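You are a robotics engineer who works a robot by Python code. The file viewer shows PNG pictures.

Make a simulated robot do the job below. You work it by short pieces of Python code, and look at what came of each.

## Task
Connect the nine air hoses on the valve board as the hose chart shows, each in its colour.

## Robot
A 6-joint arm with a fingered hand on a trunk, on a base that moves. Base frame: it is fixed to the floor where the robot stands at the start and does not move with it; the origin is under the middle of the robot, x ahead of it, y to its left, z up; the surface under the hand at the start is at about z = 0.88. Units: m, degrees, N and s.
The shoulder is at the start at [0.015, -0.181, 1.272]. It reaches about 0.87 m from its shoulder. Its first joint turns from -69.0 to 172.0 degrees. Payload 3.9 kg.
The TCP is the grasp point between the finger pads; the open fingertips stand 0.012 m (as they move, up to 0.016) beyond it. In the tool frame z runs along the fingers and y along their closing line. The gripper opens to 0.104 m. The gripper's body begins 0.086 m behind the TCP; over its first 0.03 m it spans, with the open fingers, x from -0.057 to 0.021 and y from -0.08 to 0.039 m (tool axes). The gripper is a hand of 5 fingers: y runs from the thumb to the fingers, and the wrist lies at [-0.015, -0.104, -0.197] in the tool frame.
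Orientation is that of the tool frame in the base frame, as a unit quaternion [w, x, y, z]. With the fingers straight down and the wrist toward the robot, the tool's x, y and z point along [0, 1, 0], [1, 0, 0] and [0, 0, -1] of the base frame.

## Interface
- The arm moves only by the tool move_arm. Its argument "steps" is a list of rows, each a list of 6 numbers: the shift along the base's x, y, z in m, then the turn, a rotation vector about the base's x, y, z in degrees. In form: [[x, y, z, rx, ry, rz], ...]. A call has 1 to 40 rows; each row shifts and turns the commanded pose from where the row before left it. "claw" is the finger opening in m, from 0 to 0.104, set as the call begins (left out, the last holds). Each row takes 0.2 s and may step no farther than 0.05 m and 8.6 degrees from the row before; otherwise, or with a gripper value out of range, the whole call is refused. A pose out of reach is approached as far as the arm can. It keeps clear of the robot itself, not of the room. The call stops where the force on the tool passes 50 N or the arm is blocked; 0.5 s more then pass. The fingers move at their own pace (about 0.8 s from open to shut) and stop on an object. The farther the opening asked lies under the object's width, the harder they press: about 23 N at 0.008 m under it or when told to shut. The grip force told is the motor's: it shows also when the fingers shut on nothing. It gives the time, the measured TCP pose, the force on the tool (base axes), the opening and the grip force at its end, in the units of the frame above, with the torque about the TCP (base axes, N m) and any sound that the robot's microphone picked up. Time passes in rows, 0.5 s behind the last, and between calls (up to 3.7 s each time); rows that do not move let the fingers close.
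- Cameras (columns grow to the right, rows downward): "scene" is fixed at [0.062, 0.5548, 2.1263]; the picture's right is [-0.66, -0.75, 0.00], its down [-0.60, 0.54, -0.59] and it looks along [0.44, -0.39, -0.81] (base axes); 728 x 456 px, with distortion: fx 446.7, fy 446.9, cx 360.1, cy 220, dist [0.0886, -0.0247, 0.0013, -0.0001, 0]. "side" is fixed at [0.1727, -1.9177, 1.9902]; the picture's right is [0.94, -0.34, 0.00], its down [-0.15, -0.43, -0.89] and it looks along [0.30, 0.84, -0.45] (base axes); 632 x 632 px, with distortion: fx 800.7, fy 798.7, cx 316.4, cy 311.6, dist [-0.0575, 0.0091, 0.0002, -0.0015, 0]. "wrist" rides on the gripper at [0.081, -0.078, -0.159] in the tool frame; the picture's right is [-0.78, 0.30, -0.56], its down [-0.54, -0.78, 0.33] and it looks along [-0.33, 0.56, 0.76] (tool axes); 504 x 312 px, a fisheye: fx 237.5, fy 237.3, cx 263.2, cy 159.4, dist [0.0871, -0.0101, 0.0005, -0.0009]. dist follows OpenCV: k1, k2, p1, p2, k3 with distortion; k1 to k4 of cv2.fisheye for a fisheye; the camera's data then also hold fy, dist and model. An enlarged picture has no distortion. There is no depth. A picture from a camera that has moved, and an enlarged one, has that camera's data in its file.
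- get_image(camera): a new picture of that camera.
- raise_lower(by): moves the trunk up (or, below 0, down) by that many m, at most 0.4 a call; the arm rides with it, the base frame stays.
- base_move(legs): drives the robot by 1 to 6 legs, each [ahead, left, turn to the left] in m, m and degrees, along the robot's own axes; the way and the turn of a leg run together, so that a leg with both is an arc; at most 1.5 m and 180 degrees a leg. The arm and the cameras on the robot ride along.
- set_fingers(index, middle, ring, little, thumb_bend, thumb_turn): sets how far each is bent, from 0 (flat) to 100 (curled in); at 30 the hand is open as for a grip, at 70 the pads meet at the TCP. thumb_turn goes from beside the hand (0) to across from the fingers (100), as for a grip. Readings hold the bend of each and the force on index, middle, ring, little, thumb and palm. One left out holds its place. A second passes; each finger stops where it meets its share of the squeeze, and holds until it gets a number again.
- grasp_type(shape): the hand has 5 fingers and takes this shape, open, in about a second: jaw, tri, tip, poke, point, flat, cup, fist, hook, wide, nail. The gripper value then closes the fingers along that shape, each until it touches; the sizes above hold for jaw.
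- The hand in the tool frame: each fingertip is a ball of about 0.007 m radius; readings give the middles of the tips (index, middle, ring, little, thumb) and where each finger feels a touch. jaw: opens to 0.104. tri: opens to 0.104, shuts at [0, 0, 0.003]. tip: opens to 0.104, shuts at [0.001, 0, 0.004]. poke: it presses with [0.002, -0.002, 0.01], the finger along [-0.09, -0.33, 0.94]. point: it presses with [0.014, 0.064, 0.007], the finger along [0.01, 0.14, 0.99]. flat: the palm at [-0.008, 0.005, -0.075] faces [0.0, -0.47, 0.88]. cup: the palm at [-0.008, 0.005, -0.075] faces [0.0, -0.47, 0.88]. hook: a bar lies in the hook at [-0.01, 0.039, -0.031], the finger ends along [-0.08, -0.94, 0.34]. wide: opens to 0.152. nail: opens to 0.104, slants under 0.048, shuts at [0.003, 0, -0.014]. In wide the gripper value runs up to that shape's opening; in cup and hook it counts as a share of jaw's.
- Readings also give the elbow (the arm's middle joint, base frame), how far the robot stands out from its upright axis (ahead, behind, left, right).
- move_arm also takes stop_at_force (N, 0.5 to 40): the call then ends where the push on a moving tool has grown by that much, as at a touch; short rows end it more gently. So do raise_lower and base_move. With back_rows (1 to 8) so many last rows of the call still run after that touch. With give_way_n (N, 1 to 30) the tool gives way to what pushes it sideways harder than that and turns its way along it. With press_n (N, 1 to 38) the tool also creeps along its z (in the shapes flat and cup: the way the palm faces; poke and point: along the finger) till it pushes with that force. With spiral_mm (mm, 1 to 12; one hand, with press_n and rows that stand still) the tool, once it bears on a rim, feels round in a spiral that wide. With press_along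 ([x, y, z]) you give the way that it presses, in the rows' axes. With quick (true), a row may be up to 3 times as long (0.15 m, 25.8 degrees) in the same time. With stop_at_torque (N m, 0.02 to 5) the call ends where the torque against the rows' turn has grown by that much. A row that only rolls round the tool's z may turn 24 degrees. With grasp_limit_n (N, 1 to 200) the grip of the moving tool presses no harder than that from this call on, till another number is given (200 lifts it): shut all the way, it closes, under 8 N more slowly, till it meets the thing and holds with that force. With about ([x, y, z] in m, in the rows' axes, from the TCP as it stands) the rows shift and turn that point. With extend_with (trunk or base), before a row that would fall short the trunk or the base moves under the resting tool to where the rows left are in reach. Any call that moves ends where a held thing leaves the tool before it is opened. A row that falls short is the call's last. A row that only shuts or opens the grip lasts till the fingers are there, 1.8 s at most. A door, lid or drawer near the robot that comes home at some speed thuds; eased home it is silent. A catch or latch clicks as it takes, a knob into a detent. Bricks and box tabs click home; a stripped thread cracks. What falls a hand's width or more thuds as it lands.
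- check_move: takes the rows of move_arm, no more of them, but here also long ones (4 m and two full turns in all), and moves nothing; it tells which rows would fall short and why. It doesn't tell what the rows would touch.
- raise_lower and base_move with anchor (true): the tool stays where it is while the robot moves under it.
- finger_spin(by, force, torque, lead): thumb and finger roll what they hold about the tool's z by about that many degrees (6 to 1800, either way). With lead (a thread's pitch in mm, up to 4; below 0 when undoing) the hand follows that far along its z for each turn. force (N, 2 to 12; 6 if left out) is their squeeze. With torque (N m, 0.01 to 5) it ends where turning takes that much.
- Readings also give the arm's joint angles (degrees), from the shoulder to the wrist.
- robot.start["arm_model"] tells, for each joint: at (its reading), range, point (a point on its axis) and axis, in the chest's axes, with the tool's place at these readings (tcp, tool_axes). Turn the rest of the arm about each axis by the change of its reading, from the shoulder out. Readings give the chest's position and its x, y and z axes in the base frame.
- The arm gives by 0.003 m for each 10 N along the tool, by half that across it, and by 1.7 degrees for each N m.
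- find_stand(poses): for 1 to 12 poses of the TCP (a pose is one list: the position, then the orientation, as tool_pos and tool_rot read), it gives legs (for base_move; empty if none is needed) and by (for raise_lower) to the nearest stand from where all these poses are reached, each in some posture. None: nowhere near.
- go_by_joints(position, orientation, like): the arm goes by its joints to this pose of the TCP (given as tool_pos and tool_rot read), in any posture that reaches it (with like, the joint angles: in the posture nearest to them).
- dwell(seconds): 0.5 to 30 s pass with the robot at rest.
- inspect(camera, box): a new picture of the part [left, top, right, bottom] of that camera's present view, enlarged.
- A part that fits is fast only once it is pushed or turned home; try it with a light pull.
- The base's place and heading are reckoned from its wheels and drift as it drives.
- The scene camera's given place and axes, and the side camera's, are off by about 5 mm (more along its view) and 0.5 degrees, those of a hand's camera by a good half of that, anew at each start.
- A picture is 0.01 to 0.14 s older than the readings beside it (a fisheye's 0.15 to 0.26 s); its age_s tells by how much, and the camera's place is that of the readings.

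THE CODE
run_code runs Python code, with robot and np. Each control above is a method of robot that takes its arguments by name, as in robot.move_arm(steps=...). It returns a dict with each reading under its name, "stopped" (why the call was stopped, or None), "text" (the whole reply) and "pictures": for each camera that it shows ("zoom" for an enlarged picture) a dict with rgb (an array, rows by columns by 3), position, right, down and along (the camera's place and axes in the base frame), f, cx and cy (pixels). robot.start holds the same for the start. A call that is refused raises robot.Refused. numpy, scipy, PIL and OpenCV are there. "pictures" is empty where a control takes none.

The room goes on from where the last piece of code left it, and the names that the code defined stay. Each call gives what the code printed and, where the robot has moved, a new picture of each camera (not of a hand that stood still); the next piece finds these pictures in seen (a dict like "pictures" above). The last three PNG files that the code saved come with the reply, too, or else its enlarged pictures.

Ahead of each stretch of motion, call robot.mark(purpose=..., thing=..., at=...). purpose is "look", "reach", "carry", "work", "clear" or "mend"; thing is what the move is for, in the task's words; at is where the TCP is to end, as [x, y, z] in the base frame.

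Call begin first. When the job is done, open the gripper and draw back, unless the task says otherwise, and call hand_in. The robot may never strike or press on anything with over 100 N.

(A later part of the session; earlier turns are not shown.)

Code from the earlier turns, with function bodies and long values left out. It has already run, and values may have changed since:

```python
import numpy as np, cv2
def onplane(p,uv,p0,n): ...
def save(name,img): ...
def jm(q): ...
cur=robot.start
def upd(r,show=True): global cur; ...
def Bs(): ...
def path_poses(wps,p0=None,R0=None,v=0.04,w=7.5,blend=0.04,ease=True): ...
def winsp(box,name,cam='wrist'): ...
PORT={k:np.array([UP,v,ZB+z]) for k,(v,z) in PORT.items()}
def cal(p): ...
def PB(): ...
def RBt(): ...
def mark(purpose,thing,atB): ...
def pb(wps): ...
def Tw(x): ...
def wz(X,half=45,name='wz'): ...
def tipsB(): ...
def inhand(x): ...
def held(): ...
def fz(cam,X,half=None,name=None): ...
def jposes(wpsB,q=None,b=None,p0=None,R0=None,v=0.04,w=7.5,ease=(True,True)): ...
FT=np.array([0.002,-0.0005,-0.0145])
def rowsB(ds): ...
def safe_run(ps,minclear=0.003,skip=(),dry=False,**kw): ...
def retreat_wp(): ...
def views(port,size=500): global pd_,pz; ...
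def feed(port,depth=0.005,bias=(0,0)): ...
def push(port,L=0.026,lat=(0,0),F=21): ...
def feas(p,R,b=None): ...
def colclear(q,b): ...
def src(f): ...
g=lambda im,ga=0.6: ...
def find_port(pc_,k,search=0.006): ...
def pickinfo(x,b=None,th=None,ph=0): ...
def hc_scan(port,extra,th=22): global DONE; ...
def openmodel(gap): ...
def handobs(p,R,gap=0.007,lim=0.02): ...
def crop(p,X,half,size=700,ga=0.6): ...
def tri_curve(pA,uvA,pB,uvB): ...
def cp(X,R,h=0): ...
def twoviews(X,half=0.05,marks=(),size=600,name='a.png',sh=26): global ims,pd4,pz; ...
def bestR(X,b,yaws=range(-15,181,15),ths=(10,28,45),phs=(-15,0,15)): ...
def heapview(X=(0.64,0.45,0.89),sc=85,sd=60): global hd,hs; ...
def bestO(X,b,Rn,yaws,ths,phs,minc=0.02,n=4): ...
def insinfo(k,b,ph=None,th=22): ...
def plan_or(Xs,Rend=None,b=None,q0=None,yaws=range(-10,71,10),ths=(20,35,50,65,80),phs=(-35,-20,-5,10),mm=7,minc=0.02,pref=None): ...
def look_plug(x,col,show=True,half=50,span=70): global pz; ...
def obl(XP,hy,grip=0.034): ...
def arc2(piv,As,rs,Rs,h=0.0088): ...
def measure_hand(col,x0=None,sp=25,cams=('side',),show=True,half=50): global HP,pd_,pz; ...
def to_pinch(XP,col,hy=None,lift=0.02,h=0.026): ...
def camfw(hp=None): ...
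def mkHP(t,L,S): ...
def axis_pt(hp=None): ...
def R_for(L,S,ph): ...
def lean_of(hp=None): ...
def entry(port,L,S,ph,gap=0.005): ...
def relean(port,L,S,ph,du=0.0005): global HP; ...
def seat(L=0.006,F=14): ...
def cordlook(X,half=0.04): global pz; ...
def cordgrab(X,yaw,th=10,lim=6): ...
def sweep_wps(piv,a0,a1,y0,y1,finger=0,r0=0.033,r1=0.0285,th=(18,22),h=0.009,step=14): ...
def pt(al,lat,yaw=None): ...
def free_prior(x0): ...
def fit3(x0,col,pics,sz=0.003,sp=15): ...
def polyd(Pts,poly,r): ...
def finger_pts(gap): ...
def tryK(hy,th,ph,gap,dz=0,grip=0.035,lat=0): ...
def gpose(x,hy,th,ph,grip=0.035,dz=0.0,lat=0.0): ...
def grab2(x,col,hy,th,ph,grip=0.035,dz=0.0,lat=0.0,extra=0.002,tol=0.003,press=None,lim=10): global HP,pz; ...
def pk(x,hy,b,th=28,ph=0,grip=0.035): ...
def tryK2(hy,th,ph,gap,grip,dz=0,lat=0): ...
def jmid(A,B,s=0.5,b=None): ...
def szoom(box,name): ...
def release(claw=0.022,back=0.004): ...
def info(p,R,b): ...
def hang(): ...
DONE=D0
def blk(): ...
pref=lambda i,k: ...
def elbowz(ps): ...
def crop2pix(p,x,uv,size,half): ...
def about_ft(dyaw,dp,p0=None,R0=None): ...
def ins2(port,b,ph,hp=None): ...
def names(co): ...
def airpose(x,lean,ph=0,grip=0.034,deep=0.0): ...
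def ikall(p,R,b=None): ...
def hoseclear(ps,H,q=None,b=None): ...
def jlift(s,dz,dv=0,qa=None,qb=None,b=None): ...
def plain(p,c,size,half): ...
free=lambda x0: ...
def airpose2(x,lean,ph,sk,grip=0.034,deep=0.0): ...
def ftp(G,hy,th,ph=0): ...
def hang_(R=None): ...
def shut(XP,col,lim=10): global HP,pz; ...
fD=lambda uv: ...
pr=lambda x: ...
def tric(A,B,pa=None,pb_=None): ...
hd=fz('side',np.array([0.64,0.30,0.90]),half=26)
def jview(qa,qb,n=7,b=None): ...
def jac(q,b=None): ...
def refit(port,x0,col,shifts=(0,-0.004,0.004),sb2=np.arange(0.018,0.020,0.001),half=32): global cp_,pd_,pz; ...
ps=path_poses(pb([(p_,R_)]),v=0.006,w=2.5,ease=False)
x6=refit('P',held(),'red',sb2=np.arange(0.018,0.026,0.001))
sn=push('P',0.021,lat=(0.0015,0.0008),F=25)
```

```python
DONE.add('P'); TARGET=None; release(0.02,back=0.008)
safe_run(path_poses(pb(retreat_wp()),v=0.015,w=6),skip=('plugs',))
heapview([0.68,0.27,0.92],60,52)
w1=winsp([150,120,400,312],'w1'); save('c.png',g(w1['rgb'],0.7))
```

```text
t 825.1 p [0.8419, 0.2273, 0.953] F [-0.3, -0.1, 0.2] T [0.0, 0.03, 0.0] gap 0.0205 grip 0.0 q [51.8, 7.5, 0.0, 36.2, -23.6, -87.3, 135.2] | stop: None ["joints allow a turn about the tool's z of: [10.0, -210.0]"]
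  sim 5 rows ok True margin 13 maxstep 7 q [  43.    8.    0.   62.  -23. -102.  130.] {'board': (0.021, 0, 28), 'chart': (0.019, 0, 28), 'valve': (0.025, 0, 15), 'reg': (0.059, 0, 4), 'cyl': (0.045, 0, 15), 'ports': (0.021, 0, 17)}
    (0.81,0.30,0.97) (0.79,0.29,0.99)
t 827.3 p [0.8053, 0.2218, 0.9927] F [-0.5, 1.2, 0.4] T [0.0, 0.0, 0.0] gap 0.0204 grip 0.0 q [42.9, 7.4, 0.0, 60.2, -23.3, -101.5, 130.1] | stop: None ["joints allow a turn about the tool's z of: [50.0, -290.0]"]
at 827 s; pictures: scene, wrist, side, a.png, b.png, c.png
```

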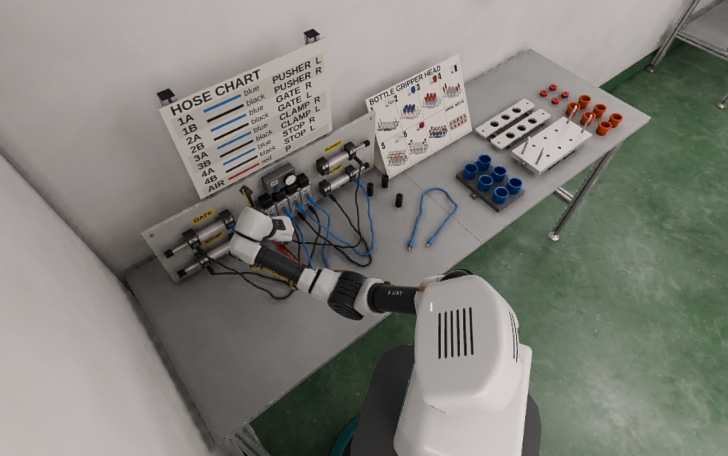

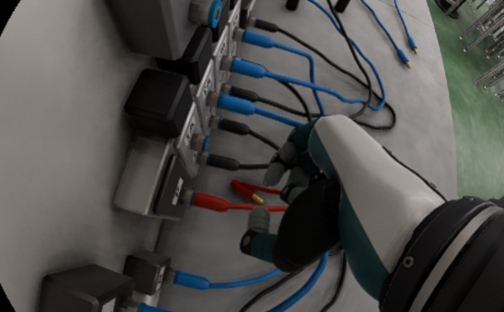

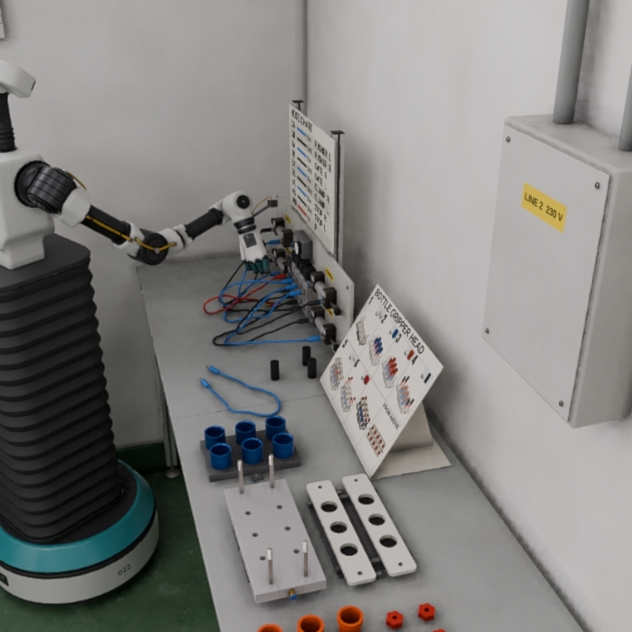

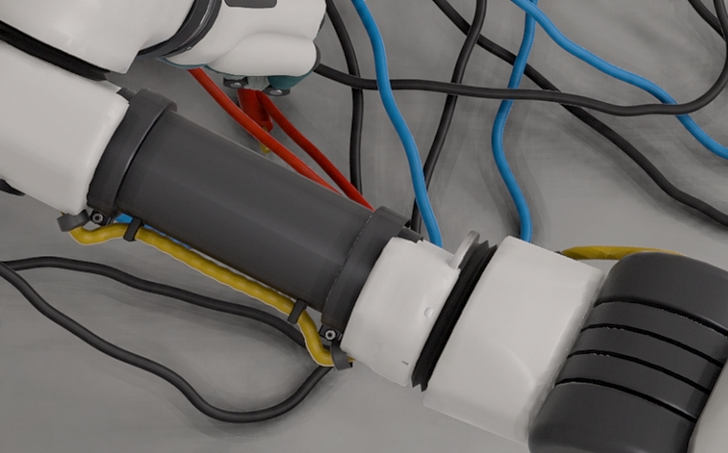

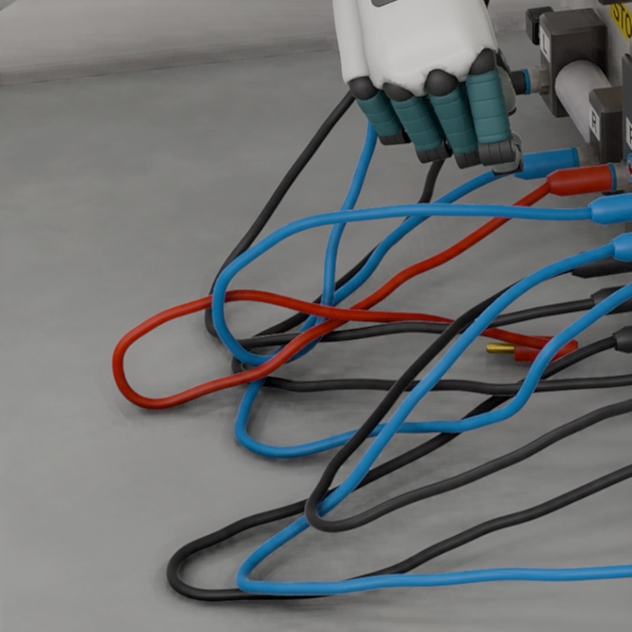

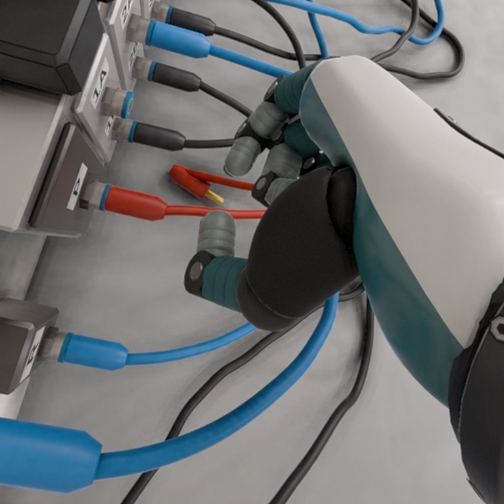

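```python
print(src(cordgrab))
print([onplane(cal(hd),uv,np.array([0,0.28,0]),np.array([0,1.,0])).round(3) for uv in [(575,345),(480,330),(400,317),(330,315),(240,295),(160,320),(115,365),(150,405),(240,378),(330,322),(400,280),(550,190)]])
w=[ftp((0.72,0.285,1.04),0,20,8),ftp((0.61,0.285,0.99),0,12,0)]
print(ikall(*w[-1]))
for G,hy,th in [((0.62,0.29,1.19),0,12),((0.62,0.29,1.19),30,30),((0.55,0.38,1.12),45,12),((0.53,0.24,0.9),80,12)]: print(G,hy,th,ikall(*ftp(G,hy,th)))
ps=jposes(w); safe_run(ps,dry=True)
```

```text
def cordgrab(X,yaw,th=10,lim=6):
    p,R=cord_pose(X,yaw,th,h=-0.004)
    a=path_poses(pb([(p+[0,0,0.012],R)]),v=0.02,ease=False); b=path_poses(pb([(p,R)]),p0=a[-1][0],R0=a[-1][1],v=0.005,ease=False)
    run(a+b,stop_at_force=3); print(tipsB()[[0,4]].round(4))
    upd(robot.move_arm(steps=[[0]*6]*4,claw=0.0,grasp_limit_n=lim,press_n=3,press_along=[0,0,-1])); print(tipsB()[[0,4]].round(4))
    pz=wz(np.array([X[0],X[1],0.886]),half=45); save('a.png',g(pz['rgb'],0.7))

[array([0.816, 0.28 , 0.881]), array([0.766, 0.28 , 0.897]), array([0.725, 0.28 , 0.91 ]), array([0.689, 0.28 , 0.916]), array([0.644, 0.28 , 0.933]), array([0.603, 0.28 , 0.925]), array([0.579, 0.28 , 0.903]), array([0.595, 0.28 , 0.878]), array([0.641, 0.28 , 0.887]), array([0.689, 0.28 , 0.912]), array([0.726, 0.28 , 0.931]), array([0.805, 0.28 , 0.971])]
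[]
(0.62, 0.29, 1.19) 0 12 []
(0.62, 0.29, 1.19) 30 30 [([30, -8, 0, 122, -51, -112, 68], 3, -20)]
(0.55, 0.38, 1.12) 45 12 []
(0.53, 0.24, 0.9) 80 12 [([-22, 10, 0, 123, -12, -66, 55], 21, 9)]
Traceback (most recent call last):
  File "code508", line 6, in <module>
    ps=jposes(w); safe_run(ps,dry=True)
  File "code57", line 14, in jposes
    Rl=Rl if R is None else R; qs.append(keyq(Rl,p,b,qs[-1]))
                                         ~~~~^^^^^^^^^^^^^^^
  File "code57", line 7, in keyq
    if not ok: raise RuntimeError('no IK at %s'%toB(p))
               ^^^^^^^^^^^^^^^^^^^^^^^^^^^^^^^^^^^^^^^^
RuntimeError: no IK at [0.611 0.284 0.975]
at 827 s; pictures: none, as the robot has not moved
```

```python
def mg(G,hy,th,ph=0,b=None):
    b=Bs() if b is None else b; q=feas(*ftp(G,hy,th,ph),b); return '   --   ' if q is None else '%3d/%4d'%(jm(q),colclear(q,b)*1000)
for G in [(0.62,0.28,0.925),(0.62,0.285,0.99),(0.61,0.30,1.18),(0.55,0.38,1.12),(0.53,0.24,0.9)]:
    print(G)
    for th in (10,25,40): print('  th',th,[mg(G,hy,th) for hy in (0,20,40,60,90,120,150,170)])
```

```text
(0.62, 0.28, 0.925)
  th 10 ['  4/ -54', ' 15/ -70', ' 20/ -59', ' 25/ -33', ' 31/  30', ' 31/  93', ' 38/ 127', ' 33/ 125']
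  th 25 [' 15/ -87', ' 17/ -80', ' 21/ -54', ' 29/  -7', ' 29/  73', ' 34/ 134', ' 42/ 139', ' 23/ 122']
  th 40 [' 13/-100', ' 16/ -84', ' 22/ -46', ' 32/  16', ' 32/ 104', ' 41/ 157', ' 34/ 138', ' 13/ 119']
(0.62, 0.285, 0.99)
  th 10 ['   --   ', '  7/ -68', ' 16/ -66', ' 22/ -37', ' 22/  38', ' 22/ 118', ' 30/ 155', ' 30/ 148']
  th 25 ['  9/ -86', ' 15/ -89', ' 20/ -63', ' 23/  -7', ' 20/  96', ' 26/ 170', ' 40/ 166', ' 20/ 142']
  th 40 [' 11/-112', ' 13/ -99', ' 21/ -56', ' 22/  21', ' 22/ 139', ' 32/ 196', ' 35/ 163', ' 11/ 136']
(0.61, 0.3, 1.18)
  th 10 ['   --   ', '   --   ', '   --   ', '   --   ', '   --   ', '  8/ 186', ' 18/ 221', ' 17/ 201']
  th 25 ['   --   ', '  0/ -12', '  1/ -23', '   --   ', '  3/ 169', '   --   ', ' 27/ 233', ' 11/ 193']
  th 40 ['  5/ -33', '  5/ -57', ' 11/ -68', '  3/  15', '   --   ', '   --   ', ' 33/ 230', '  6/ 186']
(0.55, 0.38, 1.12)
  th 10 ['   --   ', '   --   ', '   --   ', '   --   ', '  1/ -73', '   --   ', '  5/  63', '  6/  89']
  th 25 ['   --   ', '   --   ', '   --   ', '   --   ', '  6/ -99', '  6/  61', ' 17/ 122', '  9/ 112']
  th 40 ['   --   ', '   --   ', '   --   ', '   --   ', '  1/ -30', '  7/ 147', ' 24/ 150', ' 10/ 121']
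(0.53, 0.24, 0.9)
  th 10 ['  6/ -90', ' 14/ -94', ' 16/ -83', ' 21/ -52', ' 20/  33', ' 20/  95', ' 24/ 156', ' 30/ 170']
  th 25 [' 11/-114', ' 12/-106', ' 17/ -77', ' 23/ -20', ' 21/  64', ' 24/ 133', ' 33/ 186', ' 38/ 160']
  th 40 ['  8/-127', ' 12/-108', ' 20/ -62', ' 26/   9', ' 25/  86', ' 30/ 179', ' 46/ 177', ' 24/ 143']
at 827 s; pictures: none, as the robot has not moved
```

```python
w=[ftp((0.735,0.285,1.045),22,22,8),ftp((0.67,0.28,1.045),90,20,4),ftp((0.615,0.285,0.985),158,14,0)]
ps=jposes(w); mark('reach','red hose, by its cord',ftp((0.62,0.28,0.925),158,14)[0])
safe_run(ps+ps[-1:],claw=0.022)
pz=wz(np.array([0.62,0.28,0.92]),half=75); save('a.png',g(pz['rgb'],0.7))
cs=cal(fz('scene',np.array([0.62,0.28,0.92]),half=42)); cd=cal(fz('side',np.array([0.64,0.28,0.92]),half=40))
save('b.png',g(cs['rgb'],0.7)); save('c.png',g(cd['rgb'],0.7))
```

```text
sim 25 rows ok True margin 13 maxstep 10 q [  6.  44.   0. 108.  71. -77. -17.] {'chart': (0.059, 0, 28), 'ports': (0.055, 0, 18), 'plugs': (0.049, 0, 17)}
    (0.79,0.29,1.00) (0.75,0.29,1.03) (0.72,0.27,1.03) (0.70,0.26,1.03) (0.68,0.28,1.03) (0.65,0.29,1.03) (0.63,0.30,1.01) (0.62,0.29,0.99) (0.61,0.29,0.97)
t 833.3 p [0.6276, 0.2308, 0.9679] F [0.3, -1.3, 0.5] T [-0.04, 0.0, 0.0] gap 0.022 grip 0.0 q [6.0, 42.4, 0.0, 107.5, 70.0, -78.4, -16.7] | stop: None ["joints allow a turn about the tool's z of: [110.0, -50.0]"]
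at 833 s; pictures: scene, wrist, side, a.png, b.png, c.png
```

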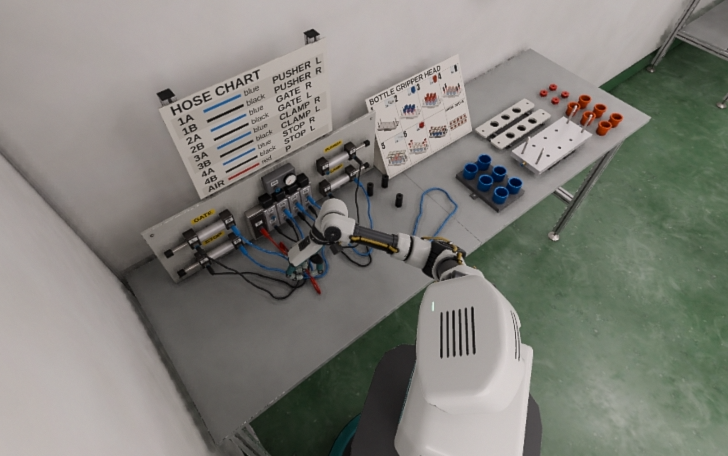

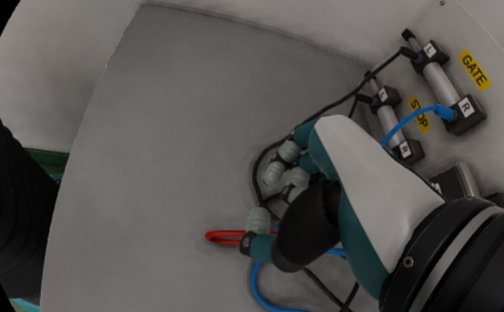

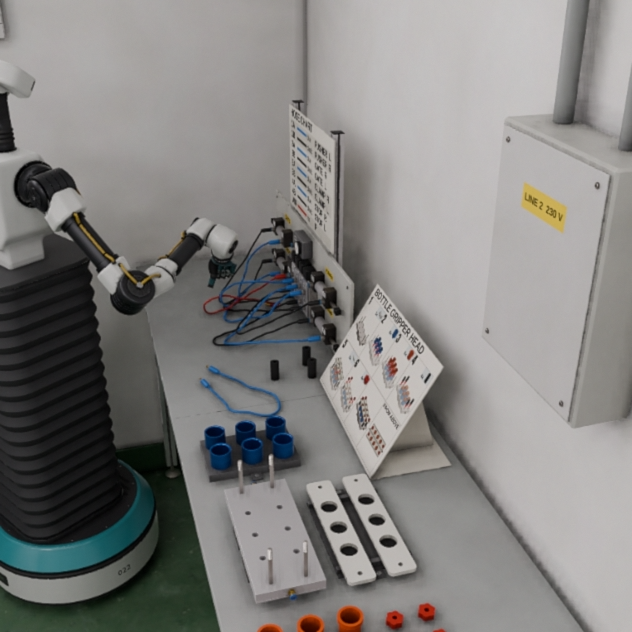

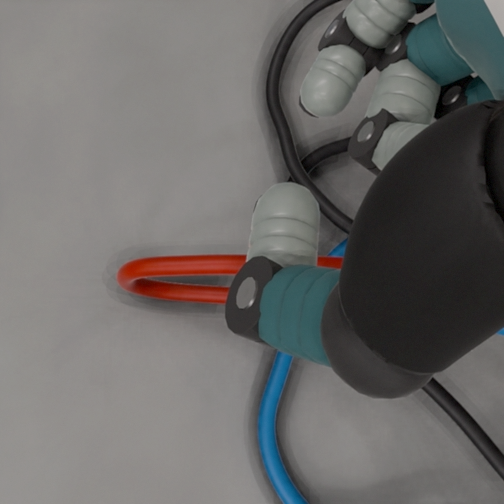

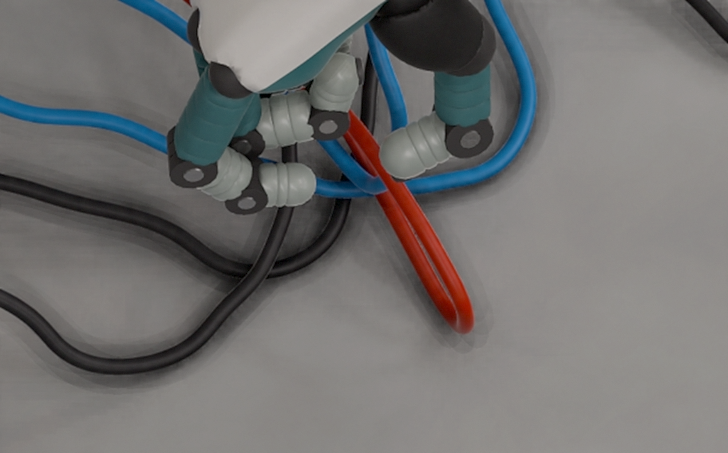

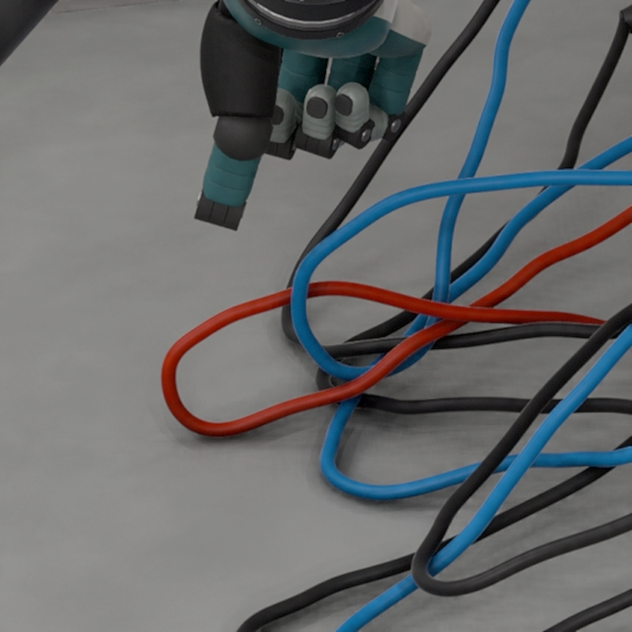

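```python
Lb=tric([(468,318),(455,285),(436,250),(410,205),(383,168),(356,122)],[(166,380),(175,350),(205,328),(250,305),(292,293),(330,288),(380,296),(440,310)]); print(Lb.round(3))
Cb=tric([(328,145),(355,172),(378,187)],[(430,330),(400,362),(370,372),(345,372),(320,355),(302,320)]); print(Cb.round(3))
Cr=tric([(398,125),(392,85),(380,50)],[(300,310),(300,280),(312,258),(350,228),(400,198),(460,185)]); print(Cr.round(3))
print([(onplane(cal(pz),uv,np.array([0,0,z]),np.array([0,0,1.]))).round(3) for uv,z in [((160,267),0.93),((240,264),0.945),((330,262),0.945)]])
```

```text
[[0.577 0.269 0.908 0.001]
 [0.583 0.269 0.922 0.   ]
 [0.594 0.268 0.929 0.   ]
 [0.61  0.267 0.937 0.   ]
 [0.626 0.266 0.94  0.   ]
 [0.647 0.264 0.94  0.   ]]
[[0.665 0.268 0.903 0.   ]
 [0.65  0.266 0.903 0.   ]
 [0.634 0.266 0.917 0.001]]
[[0.63  0.256 0.953 0.   ]
 [0.638 0.252 0.965 0.   ]
 [0.648 0.249 0.972 0.   ]]
[array([0.585, 0.265, 0.93 ]), array([0.605, 0.263, 0.945]), array([0.633, 0.264, 0.945])]
at 833 s; pictures: none, as the robot has not moved
```

```python
for G in [(0.598,0.268,0.925),(0.63,0.28,1.1),(0.61,0.30,1.19),(0.55,0.37,1.14)]:
    print(G)
    for th in (-10,0,10,25): print('  th',th,[mg(G,hy,th) for hy in (130,150,165,175,185)])
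print((tipsB()[[0,4]]-(PB()+RBt()@FT))@RBt()*1000)
```

```text
(0.598, 0.268, 0.925)
  th -10 [' 26/  50', ' 26/  96', ' 28/ 123', ' 30/ 134', ' 33/ 139']
  th 0 [' 26/  89', ' 29/ 123', ' 33/ 136', ' 36/ 137', ' 34/ 134']
  th 10 [' 28/ 123', ' 33/ 142', ' 39/ 141', ' 33/ 135', ' 25/ 127']
  th 25 [' 34/ 158', ' 44/ 154', ' 31/ 139', ' 21/ 127', ' 12/ 116']
(0.63, 0.28, 1.1)
  th -10 [' 14/ 100', ' 14/ 171', ' 18/ 201', ' 21/ 207', ' 25/ 205']
  th 0 [' 14/ 160', ' 19/ 200', ' 24/ 203', ' 28/ 196', ' 22/ 187']
  th 10 [' 17/ 212', ' 24/ 214', ' 29/ 198', ' 21/ 186', ' 12/ 173']
  th 25 [' 23/ 261', ' 34/ 216', ' 21/ 188', ' 10/ 172', '  0/ 160']
(0.61, 0.3, 1.19)
  th -10 ['   --   ', '  9/ 162', ' 12/ 201', ' 15/ 211', ' 19/ 211']
  th 0 ['  5/ 148', ' 13/ 201', ' 18/ 208', ' 18/ 203', ' 13/ 195']
  th 10 [' 11/ 216', ' 18/ 223', ' 20/ 208', ' 13/ 196', '  5/ 185']
  th 25 ['   --   ', ' 27/ 234', ' 16/ 203', '  6/ 187', '   --   ']
(0.55, 0.37, 1.14)
  th -10 ['   --   ', '   --   ', '   --   ', '  0/  60', '  3/  85']
  th 0 ['   --   ', '   --   ', '  1/  74', '  3/  92', '  3/ 100']
  th 10 ['   --   ', '  6/  89', '  8/ 108', '  6/ 111', '  1/ 109']
  th 25 ['  6/ 128', ' 15/ 146', ' 14/ 135', '  6/ 125', '   --   ']
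[[  0.7  17.8   0.2]
 [  1.2 -18.3   0.4]]
at 833 s; pictures: none, as the robot has not moved
```

```python
w=[ftp((0.599,0.271,0.955),175,2,0),ftp((0.598,0.270,0.924),175,0,0)]
ps=jposes(w,v=0.02); safe_run(ps+ps[-1:])
pz=wz(np.array([0.60,0.27,0.925]),half=60); save('a.png',g(pz['rgb'],0.7))
cs=cal(fz('scene',np.array([0.61,0.27,0.92]),half=36)); cd=cal(fz('side',np.array([0.62,0.27,0.92]),half=36))
save('b.png',g(cs['rgb'],0.7)); save('c.png',g(cd['rgb'],0.7)); print(tipsB()[[0,4]].round(4))
```

```text
sim 7 rows ok True margin 34 maxstep 7 q [ -0.  39.   0. 107.  65. -74. -42.] {'table': (0.04, 5, 15)}
    (0.61,0.29,0.97) (0.60,0.27,0.94) (0.60,0.27,0.91)
t 834.9 p [0.6141, 0.216, 0.9082] F [1.1, 0.9, 0.5] T [0.02, 0.0, -0.01] gap 0.022 grip 0.0 q [0.1, 37.8, 0.0, 106.9, 63.3, -75.5, -42.4] | stop: None ["joints allow a turn about the tool's z of: [170.0, -50.0]"]
[[0.598 0.288 0.924]
 [0.595 0.252 0.924]]
at 835 s; pictures: scene, wrist, side, a.png, b.png, c.png
```

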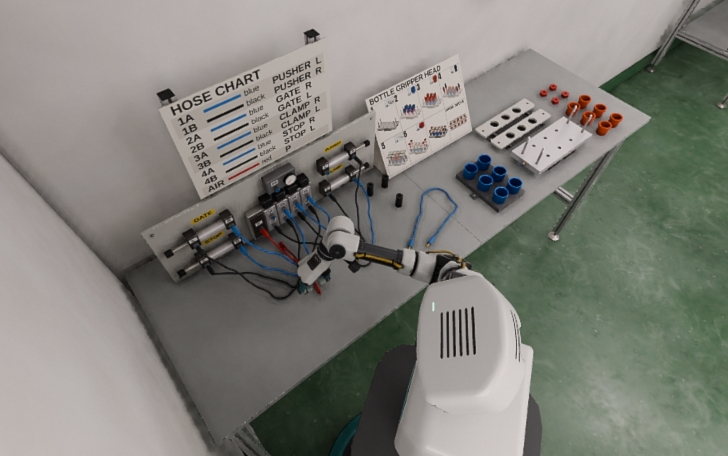

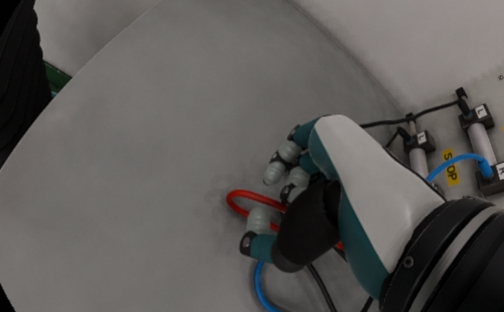

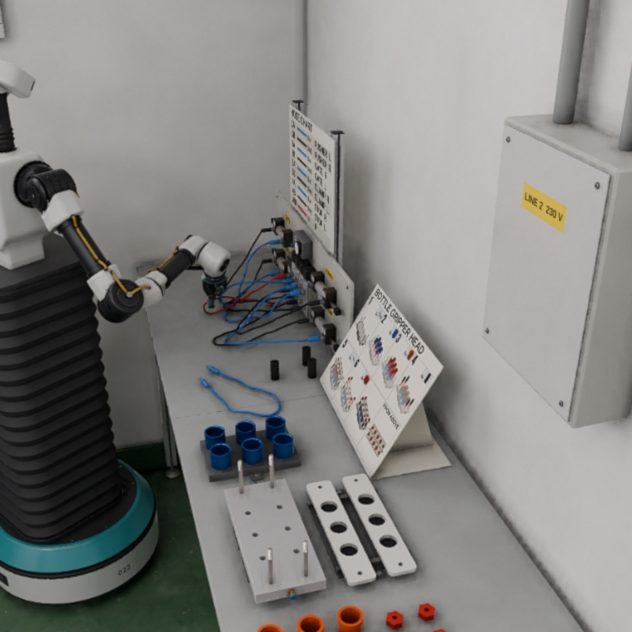

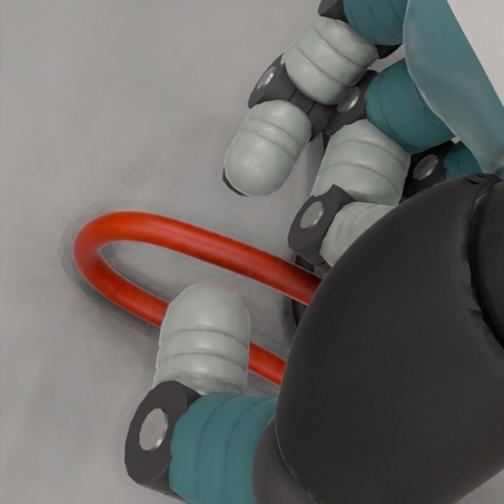

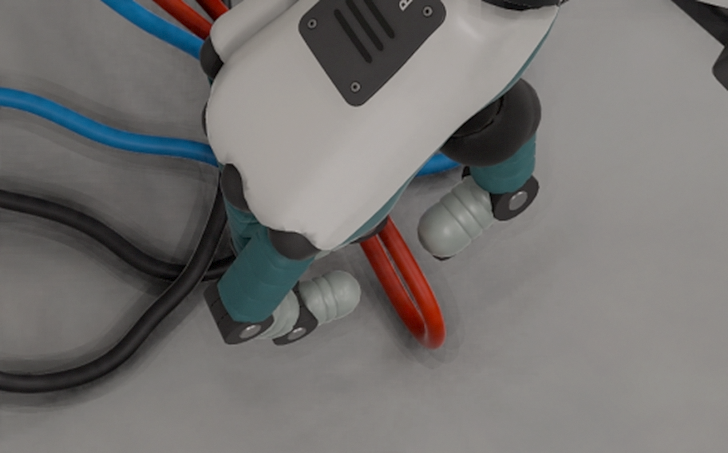

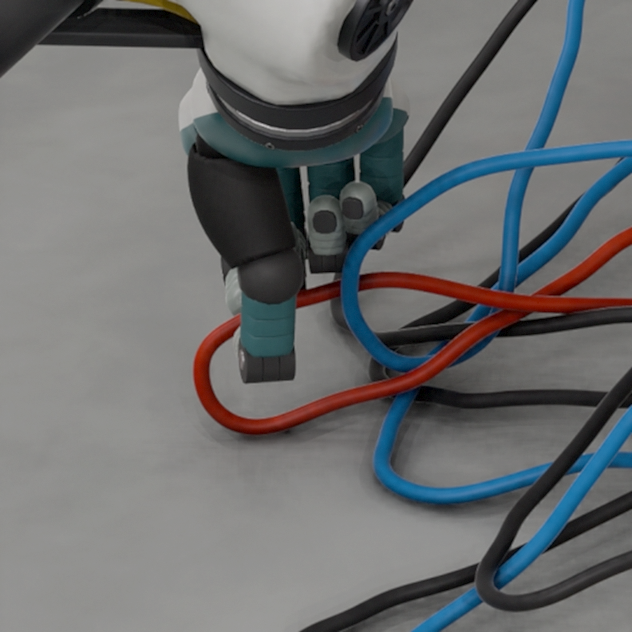

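```python
upd(robot.move_arm(steps=rowsB([[0,-0.001,-0.003],[0,0,0],[0,0,0],[0,0,0]]),claw=0.0,grasp_limit_n=12))
print(cur['finger forces'],tipsB()[[0,4]].round(4))
pz=wz(np.array([0.60,0.27,0.925]),half=50); save('a.png',g(pz['rgb'],0.7))
for G in [(0.57,0.33,1.15),(0.55,0.33,1.12),(0.54,0.30,1.05),(0.53,0.22,0.95),(0.53,0.18,0.9)]:
    print(G)
    for th in (0,12,25): print('  th',th,[mg(G,hy,th) for hy in (100,115,130,150,165)])
```

```text
t 836.2 p [0.6146, 0.2161, 0.9062] F [0.1, -0.3, -0.1] T [-0.01, 0.01, 0.04] gap 0.0032 grip 4.5 q [0.1, 37.7, 0.0, 106.6, 63.3, -75.4, -42.5] | stop: None ['mean force: [0.21, 0.3, 0.45]', "joints allow a turn about the tool's z of: [170.0, -50.0]"]
[0.0, 0.0, 0.0, 0.0, 0.0, 0.1] [[0.595 0.274 0.922]
 [0.595 0.254 0.923]]
(0.57, 0.33, 1.15)
  th 0 ['   --   ', '   --   ', '   --   ', '  7/ 132', ' 11/ 161']
  th 12 ['   --   ', '  2/  80', '  5/ 151', ' 11/ 185', ' 18/ 179']
  th 25 ['  0/ 110', '  3/ 210', '  8/ 240', ' 18/ 212', ' 21/ 183']
(0.55, 0.33, 1.12)
  th 0 ['  0/ -71', '   --   ', '   --   ', '  4/ 117', '  7/ 155']
  th 12 ['   --   ', '  1/  55', '  2/ 135', '  8/ 182', ' 14/ 178']
  th 25 ['   --   ', '  0/ 176', '  6/ 206', ' 15/ 215', ' 22/ 184']
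(0.54, 0.3, 1.05)
  th 0 ['  8/ -69', '  4/  -1', '  3/  70', '  5/ 155', '  8/ 185']
  th 12 ['  3/  20', '  2/ 102', '  4/ 150', '  9/ 191', ' 15/ 204']
  th 25 ['  1/ 103', '  7/ 142', '   --   ', ' 16/ 227', ' 24/ 199']
(0.53, 0.22, 0.95)
  th 0 [' 11/  53', ' 10/  76', ' 12/ 102', ' 15/ 142', '   --   ']
  th 12 [' 11/  77', ' 13/ 110', '   --   ', '   --   ', ' 23/ 211']
  th 25 [' 16/ 117', '   --   ', '   --   ', ' 27/ 228', ' 34/ 228']
(0.53, 0.18, 0.9)
  th 0 [' 19/  73', ' 19/  96', ' 20/ 123', ' 22/ 156', ' 24/ 182']
  th 12 [' 20/ 103', ' 22/ 134', ' 21/ 159', ' 27/ 195', ' 32/ 229']
  th 25 [' 19/ 142', ' 18/ 168', ' 20/ 195', ' 37/ 246', ' 43/ 215']
at 836 s; pictures: scene, wrist, side, a.png
```

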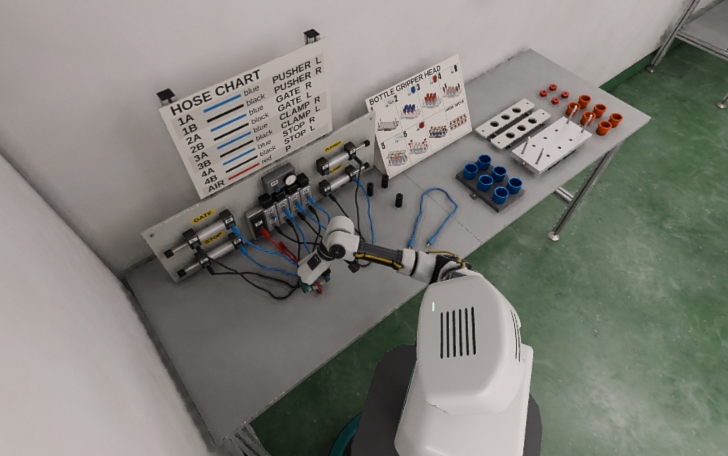

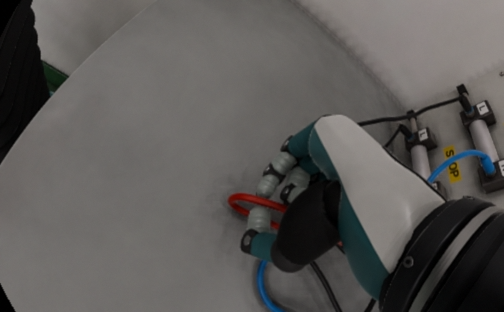

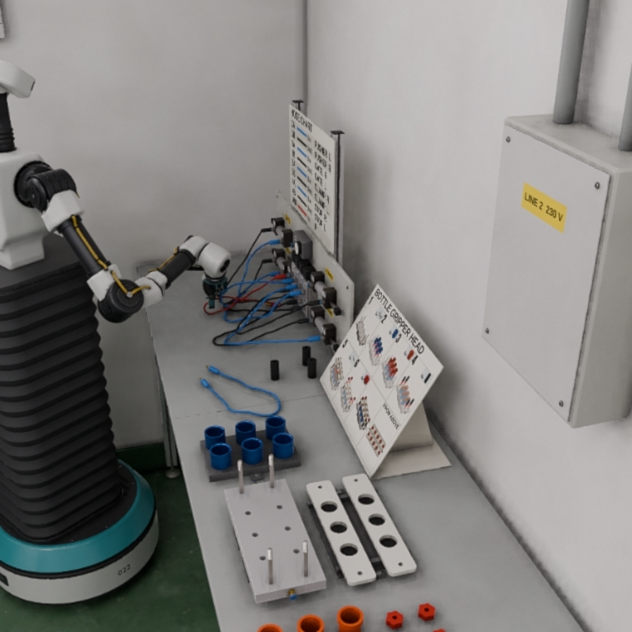

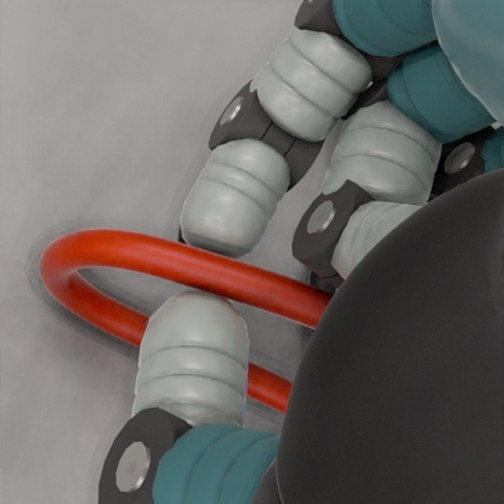

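```python
upd(robot.move_arm(steps=[[0]*6],claw=0.0,grasp_limit_n=14))
print(cur['finger forces'],tipsB()[[0,4]].round(4),cur['bend'] if 'bend' in cur else '')
pz=wz(np.array([0.596,0.265,0.923]),half=35); save('a.png',g(pz['rgb'],0.7))
cs=cal(fz('scene',np.array([0.60,0.265,0.92]),half=24)); save('b.png',g(cs['rgb'],0.7))
```

```text
t 836.9 p [0.6145, 0.2162, 0.9062] F [0.0, 0.3, 0.6] T [0.01, 0.01, 0.01] gap 0.0 grip 13.7 q [0.1, 37.6, 0.0, 106.6, 63.3, -75.5, -42.5] | stop: None ['mean force: [-0.04, 0.48, 0.26]', "joints allow a turn about the tool's z of: [170.0, -50.0]"]
[0.0, 0.0, 0.0, 0.1, 0.0, 0.0] [[0.596 0.274 0.922]
 [0.596 0.257 0.922]] [77.0, 94.0, 97.0, 98.0, 50.0, 100.0]
at 837 s; pictures: scene, wrist, side, a.png, b.png
```

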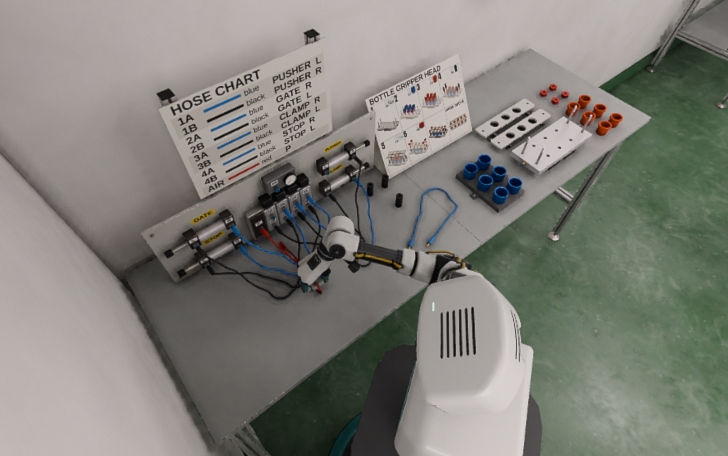

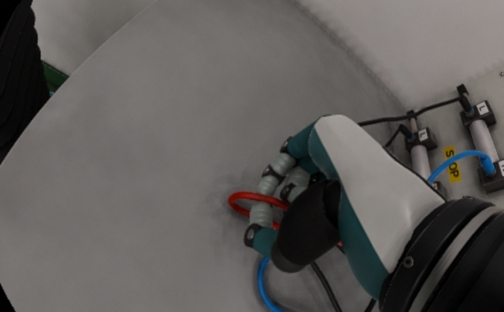

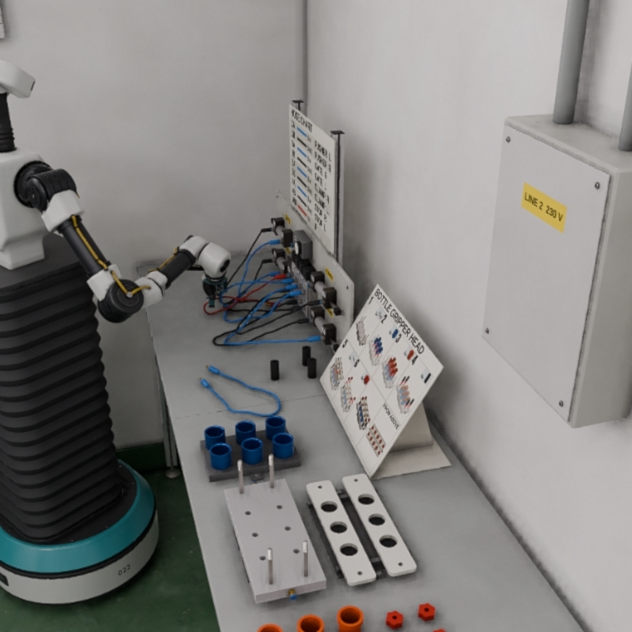

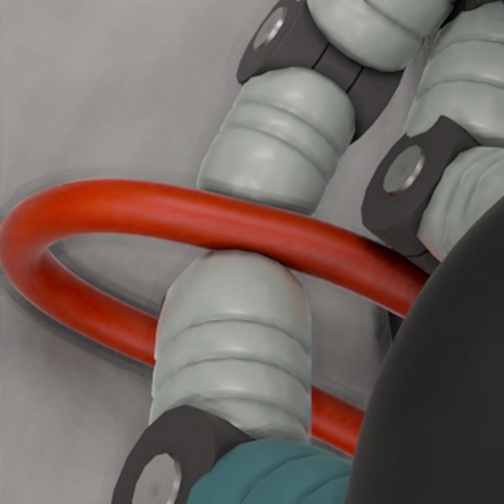

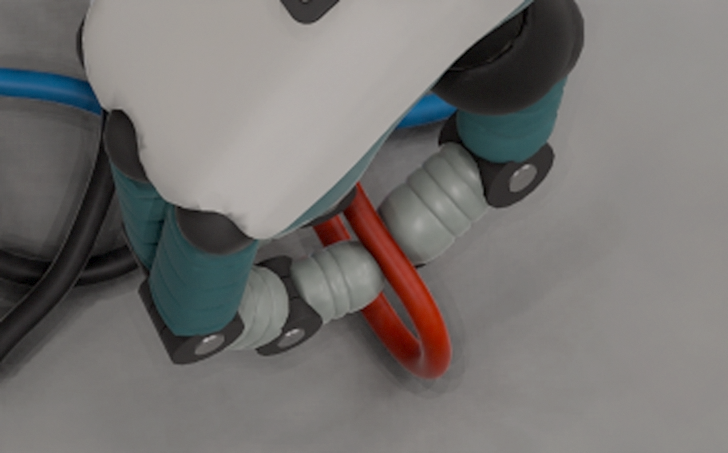

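```python
w=[ftp((0.61,0.27,0.99),172,3,0),ftp((0.635,0.275,1.09),165,10,0),ftp((0.625,0.29,1.18),160,15,0)]
ps=jposes(w,v=0.028); mark('carry','red hose end out of the other hoses',w[-1][0]); safe_run(ps+ps[-1:])
heapview([0.68,0.28,1.02],70,70)
```

```text
sim 12 rows ok True margin 24 maxstep 5 q [ 27.  56.   0. 114.  89. -91.  -1.] {'table': (0.051, 0, 15)}
    (0.61,0.27,0.97) (0.63,0.27,1.05) (0.63,0.28,1.13) (0.62,0.29,1.17)
t 839.7 p [0.6435, 0.2341, 1.1628] F [4.0, -0.3, -4.6] T [-0.03, 0.0, 0.02] gap 0.0 grip 14.0 q [28.1, 52.9, 0.0, 113.3, 86.2, -95.2, -0.5] | stop: None ["joints allow a turn about the tool's z of: [40.0, -40.0]"]
at 840 s; pictures: scene, wrist, side, a.png, b.png
```

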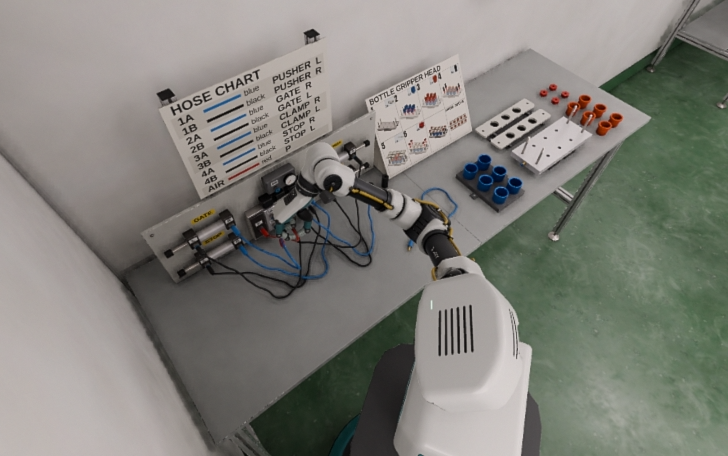

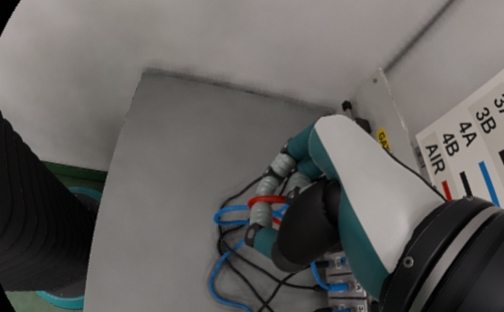

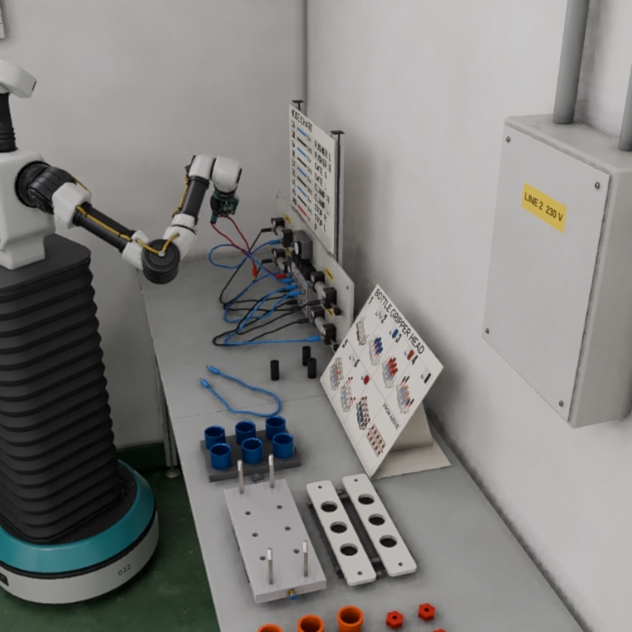

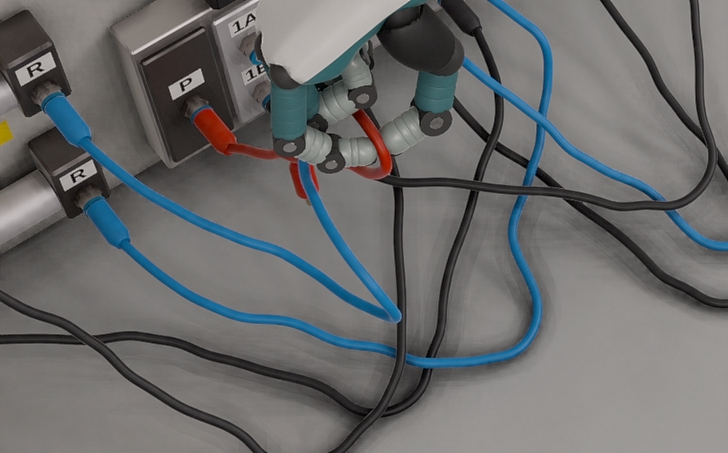

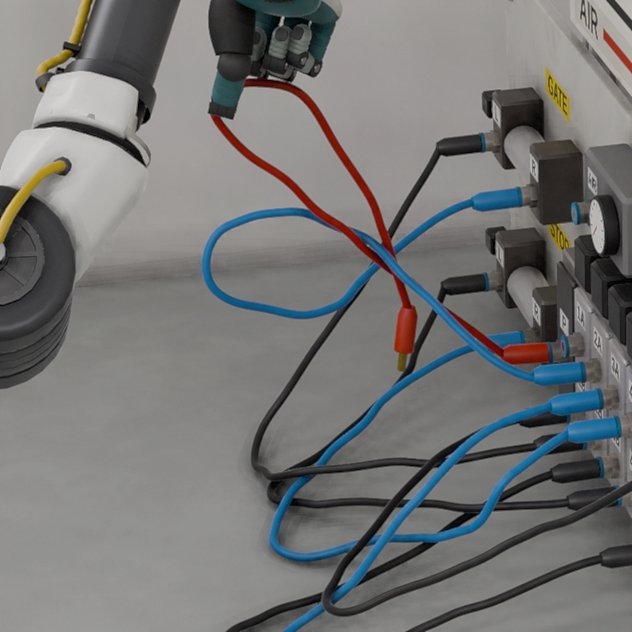

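```python
PJ=PORT['P']-[0.035,0,0]
w=[ftp((0.605,0.285,1.135),162,15,0),ftp((0.555,0.278,1.05),165,14,0),ftp((0.532,0.272,0.925),170,8,0)]
print([round(np.linalg.norm(p_+R_@FT-PJ),3) for p_,R_ in w],np.linalg.norm(PB()+RBt()@FT-PJ))
ps=jposes(w,v=0.028); mark('carry','red hose end out of the other hoses',w[-1][0]); safe_run(ps+ps[-1:])
cs=cal(fz('scene',np.array([0.63,0.27,0.92]),half=52)); cd=cal(fz('side',np.array([0.65,0.27,0.92]),half=52))
save('b.png',g(cs['rgb'],0.7)); save('c.png',g(cd['rgb'],0.7))
```

```text
[np.float64(0.263), np.float64(0.265), np.float64(0.277)] 0.27721656870048106
  sim 12 rows ok True margin 20 maxstep 7 q [-10.  43.   0. 118.  67. -70. -29.] {'table': (0.041, 11, 15)}
    (0.59,0.29,1.10) (0.55,0.28,1.03) (0.54,0.27,0.95) (0.53,0.27,0.91)
t 842.8 p [0.5466, 0.2256, 0.9099] F [10.9, 0.0, 2.1] T [-0.02, -0.01, 0.04] gap 0.0 grip 13.6 q [-10.5, 41.8, 0.0, 117.8, 66.1, -70.9, -28.2] | stop: None ["joints allow a turn about the tool's z of: [80.0, -60.0]"]
at 843 s; pictures: scene, wrist, side, b.png, c.png
```

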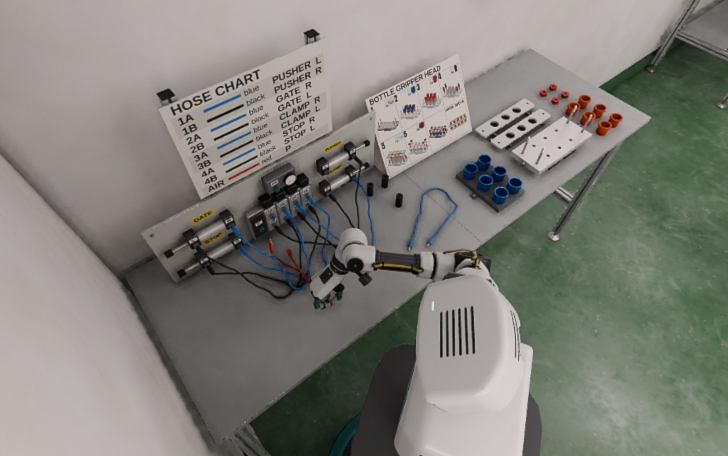

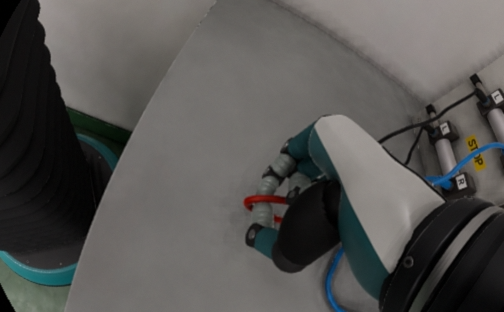

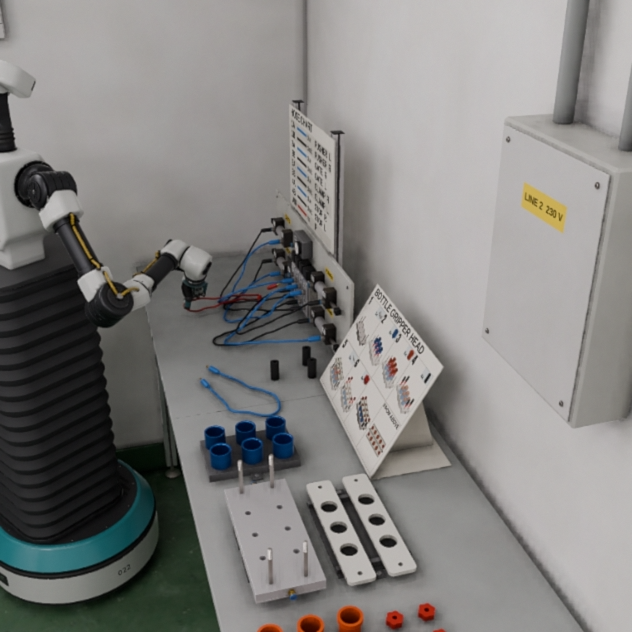

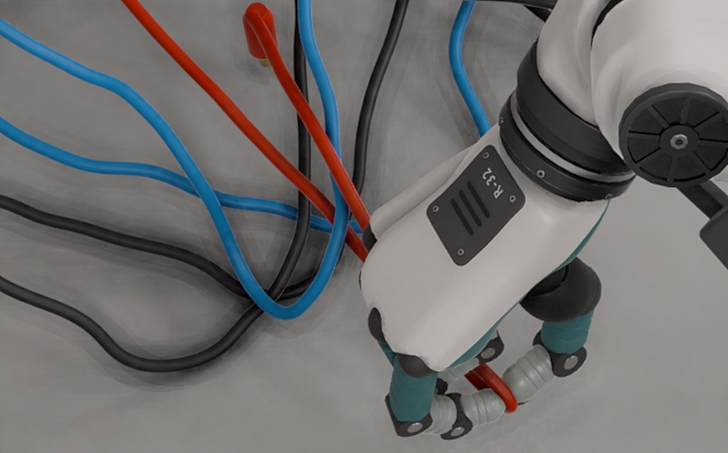

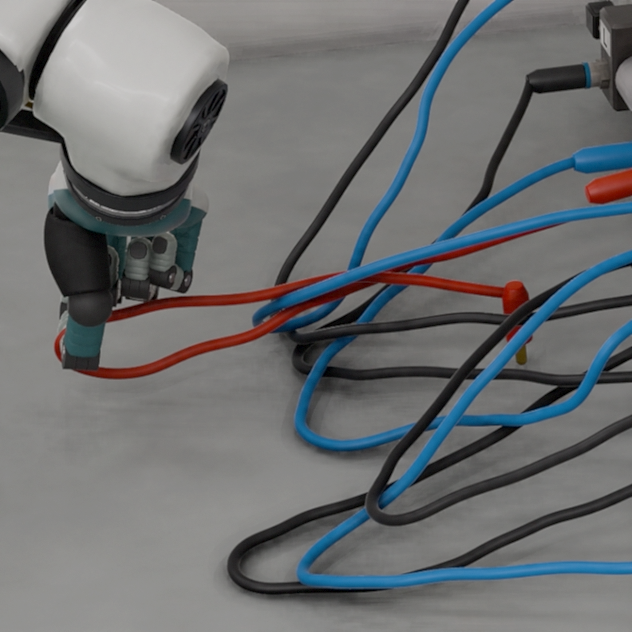

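```python
s1=fz('scene',PORT['P']-[0.03,0,0],half=30); d1=fz('side',PORT['P']-[0.03,0,0],half=30)
save('a.png',g(s1['rgb'],0.7)); save('b.png',g(d1['rgb'],0.7)); print(cur['text'])
```

```text
time_s: 842.8
tool_pos: [0.5466, 0.2256, 0.9099]
tool_rot: [-0.07, 0.127, 0.989, 0.013]
wrist_force: [10.9, 0.0, 2.1]
torque: [-0.02, -0.01, 0.04]
finger_gap: 0.0
grip_force: 13.6
shape: nail
bend: [77.0, 100.0, 100.0, 100.0, 50.0, 100.0]
finger forces: [0.1, 0.0, 0.0, 0.0, 0.1, 0.0]
fingertips: [[0.0036, 0.0021, -0.0145], [-0.0083, -0.0031, -0.0584], [-0.025, -0.0051, -0.066], [-0.0363, -0.005, -0.071], [0.0024, -0.0134, -0.0146]]
joint angles: [-10.5, 41.8, 0.0, 117.8, 66.1, -70.9, -28.2]
elbow: [0.2916, -0.0543, 1.0965]
joints allow a turn about the tool's z of: [80.0, -60.0]
trunk travel left (down, up): [-0.448, 0.009]
robot x, y, heading: [0.1092, 0.3008, 27.8]
stands out: [0.421, 0.318, 0.29, 0.483]
chest position: [0.0858, 0.285, 1.3444]
chest axes: [[0.8838, 0.4679, -0.0022], [-0.4679, 0.8838, 0.0041], [0.0038, -0.0026, 1.0]]
at 844 s; pictures: a.png, b.png
```

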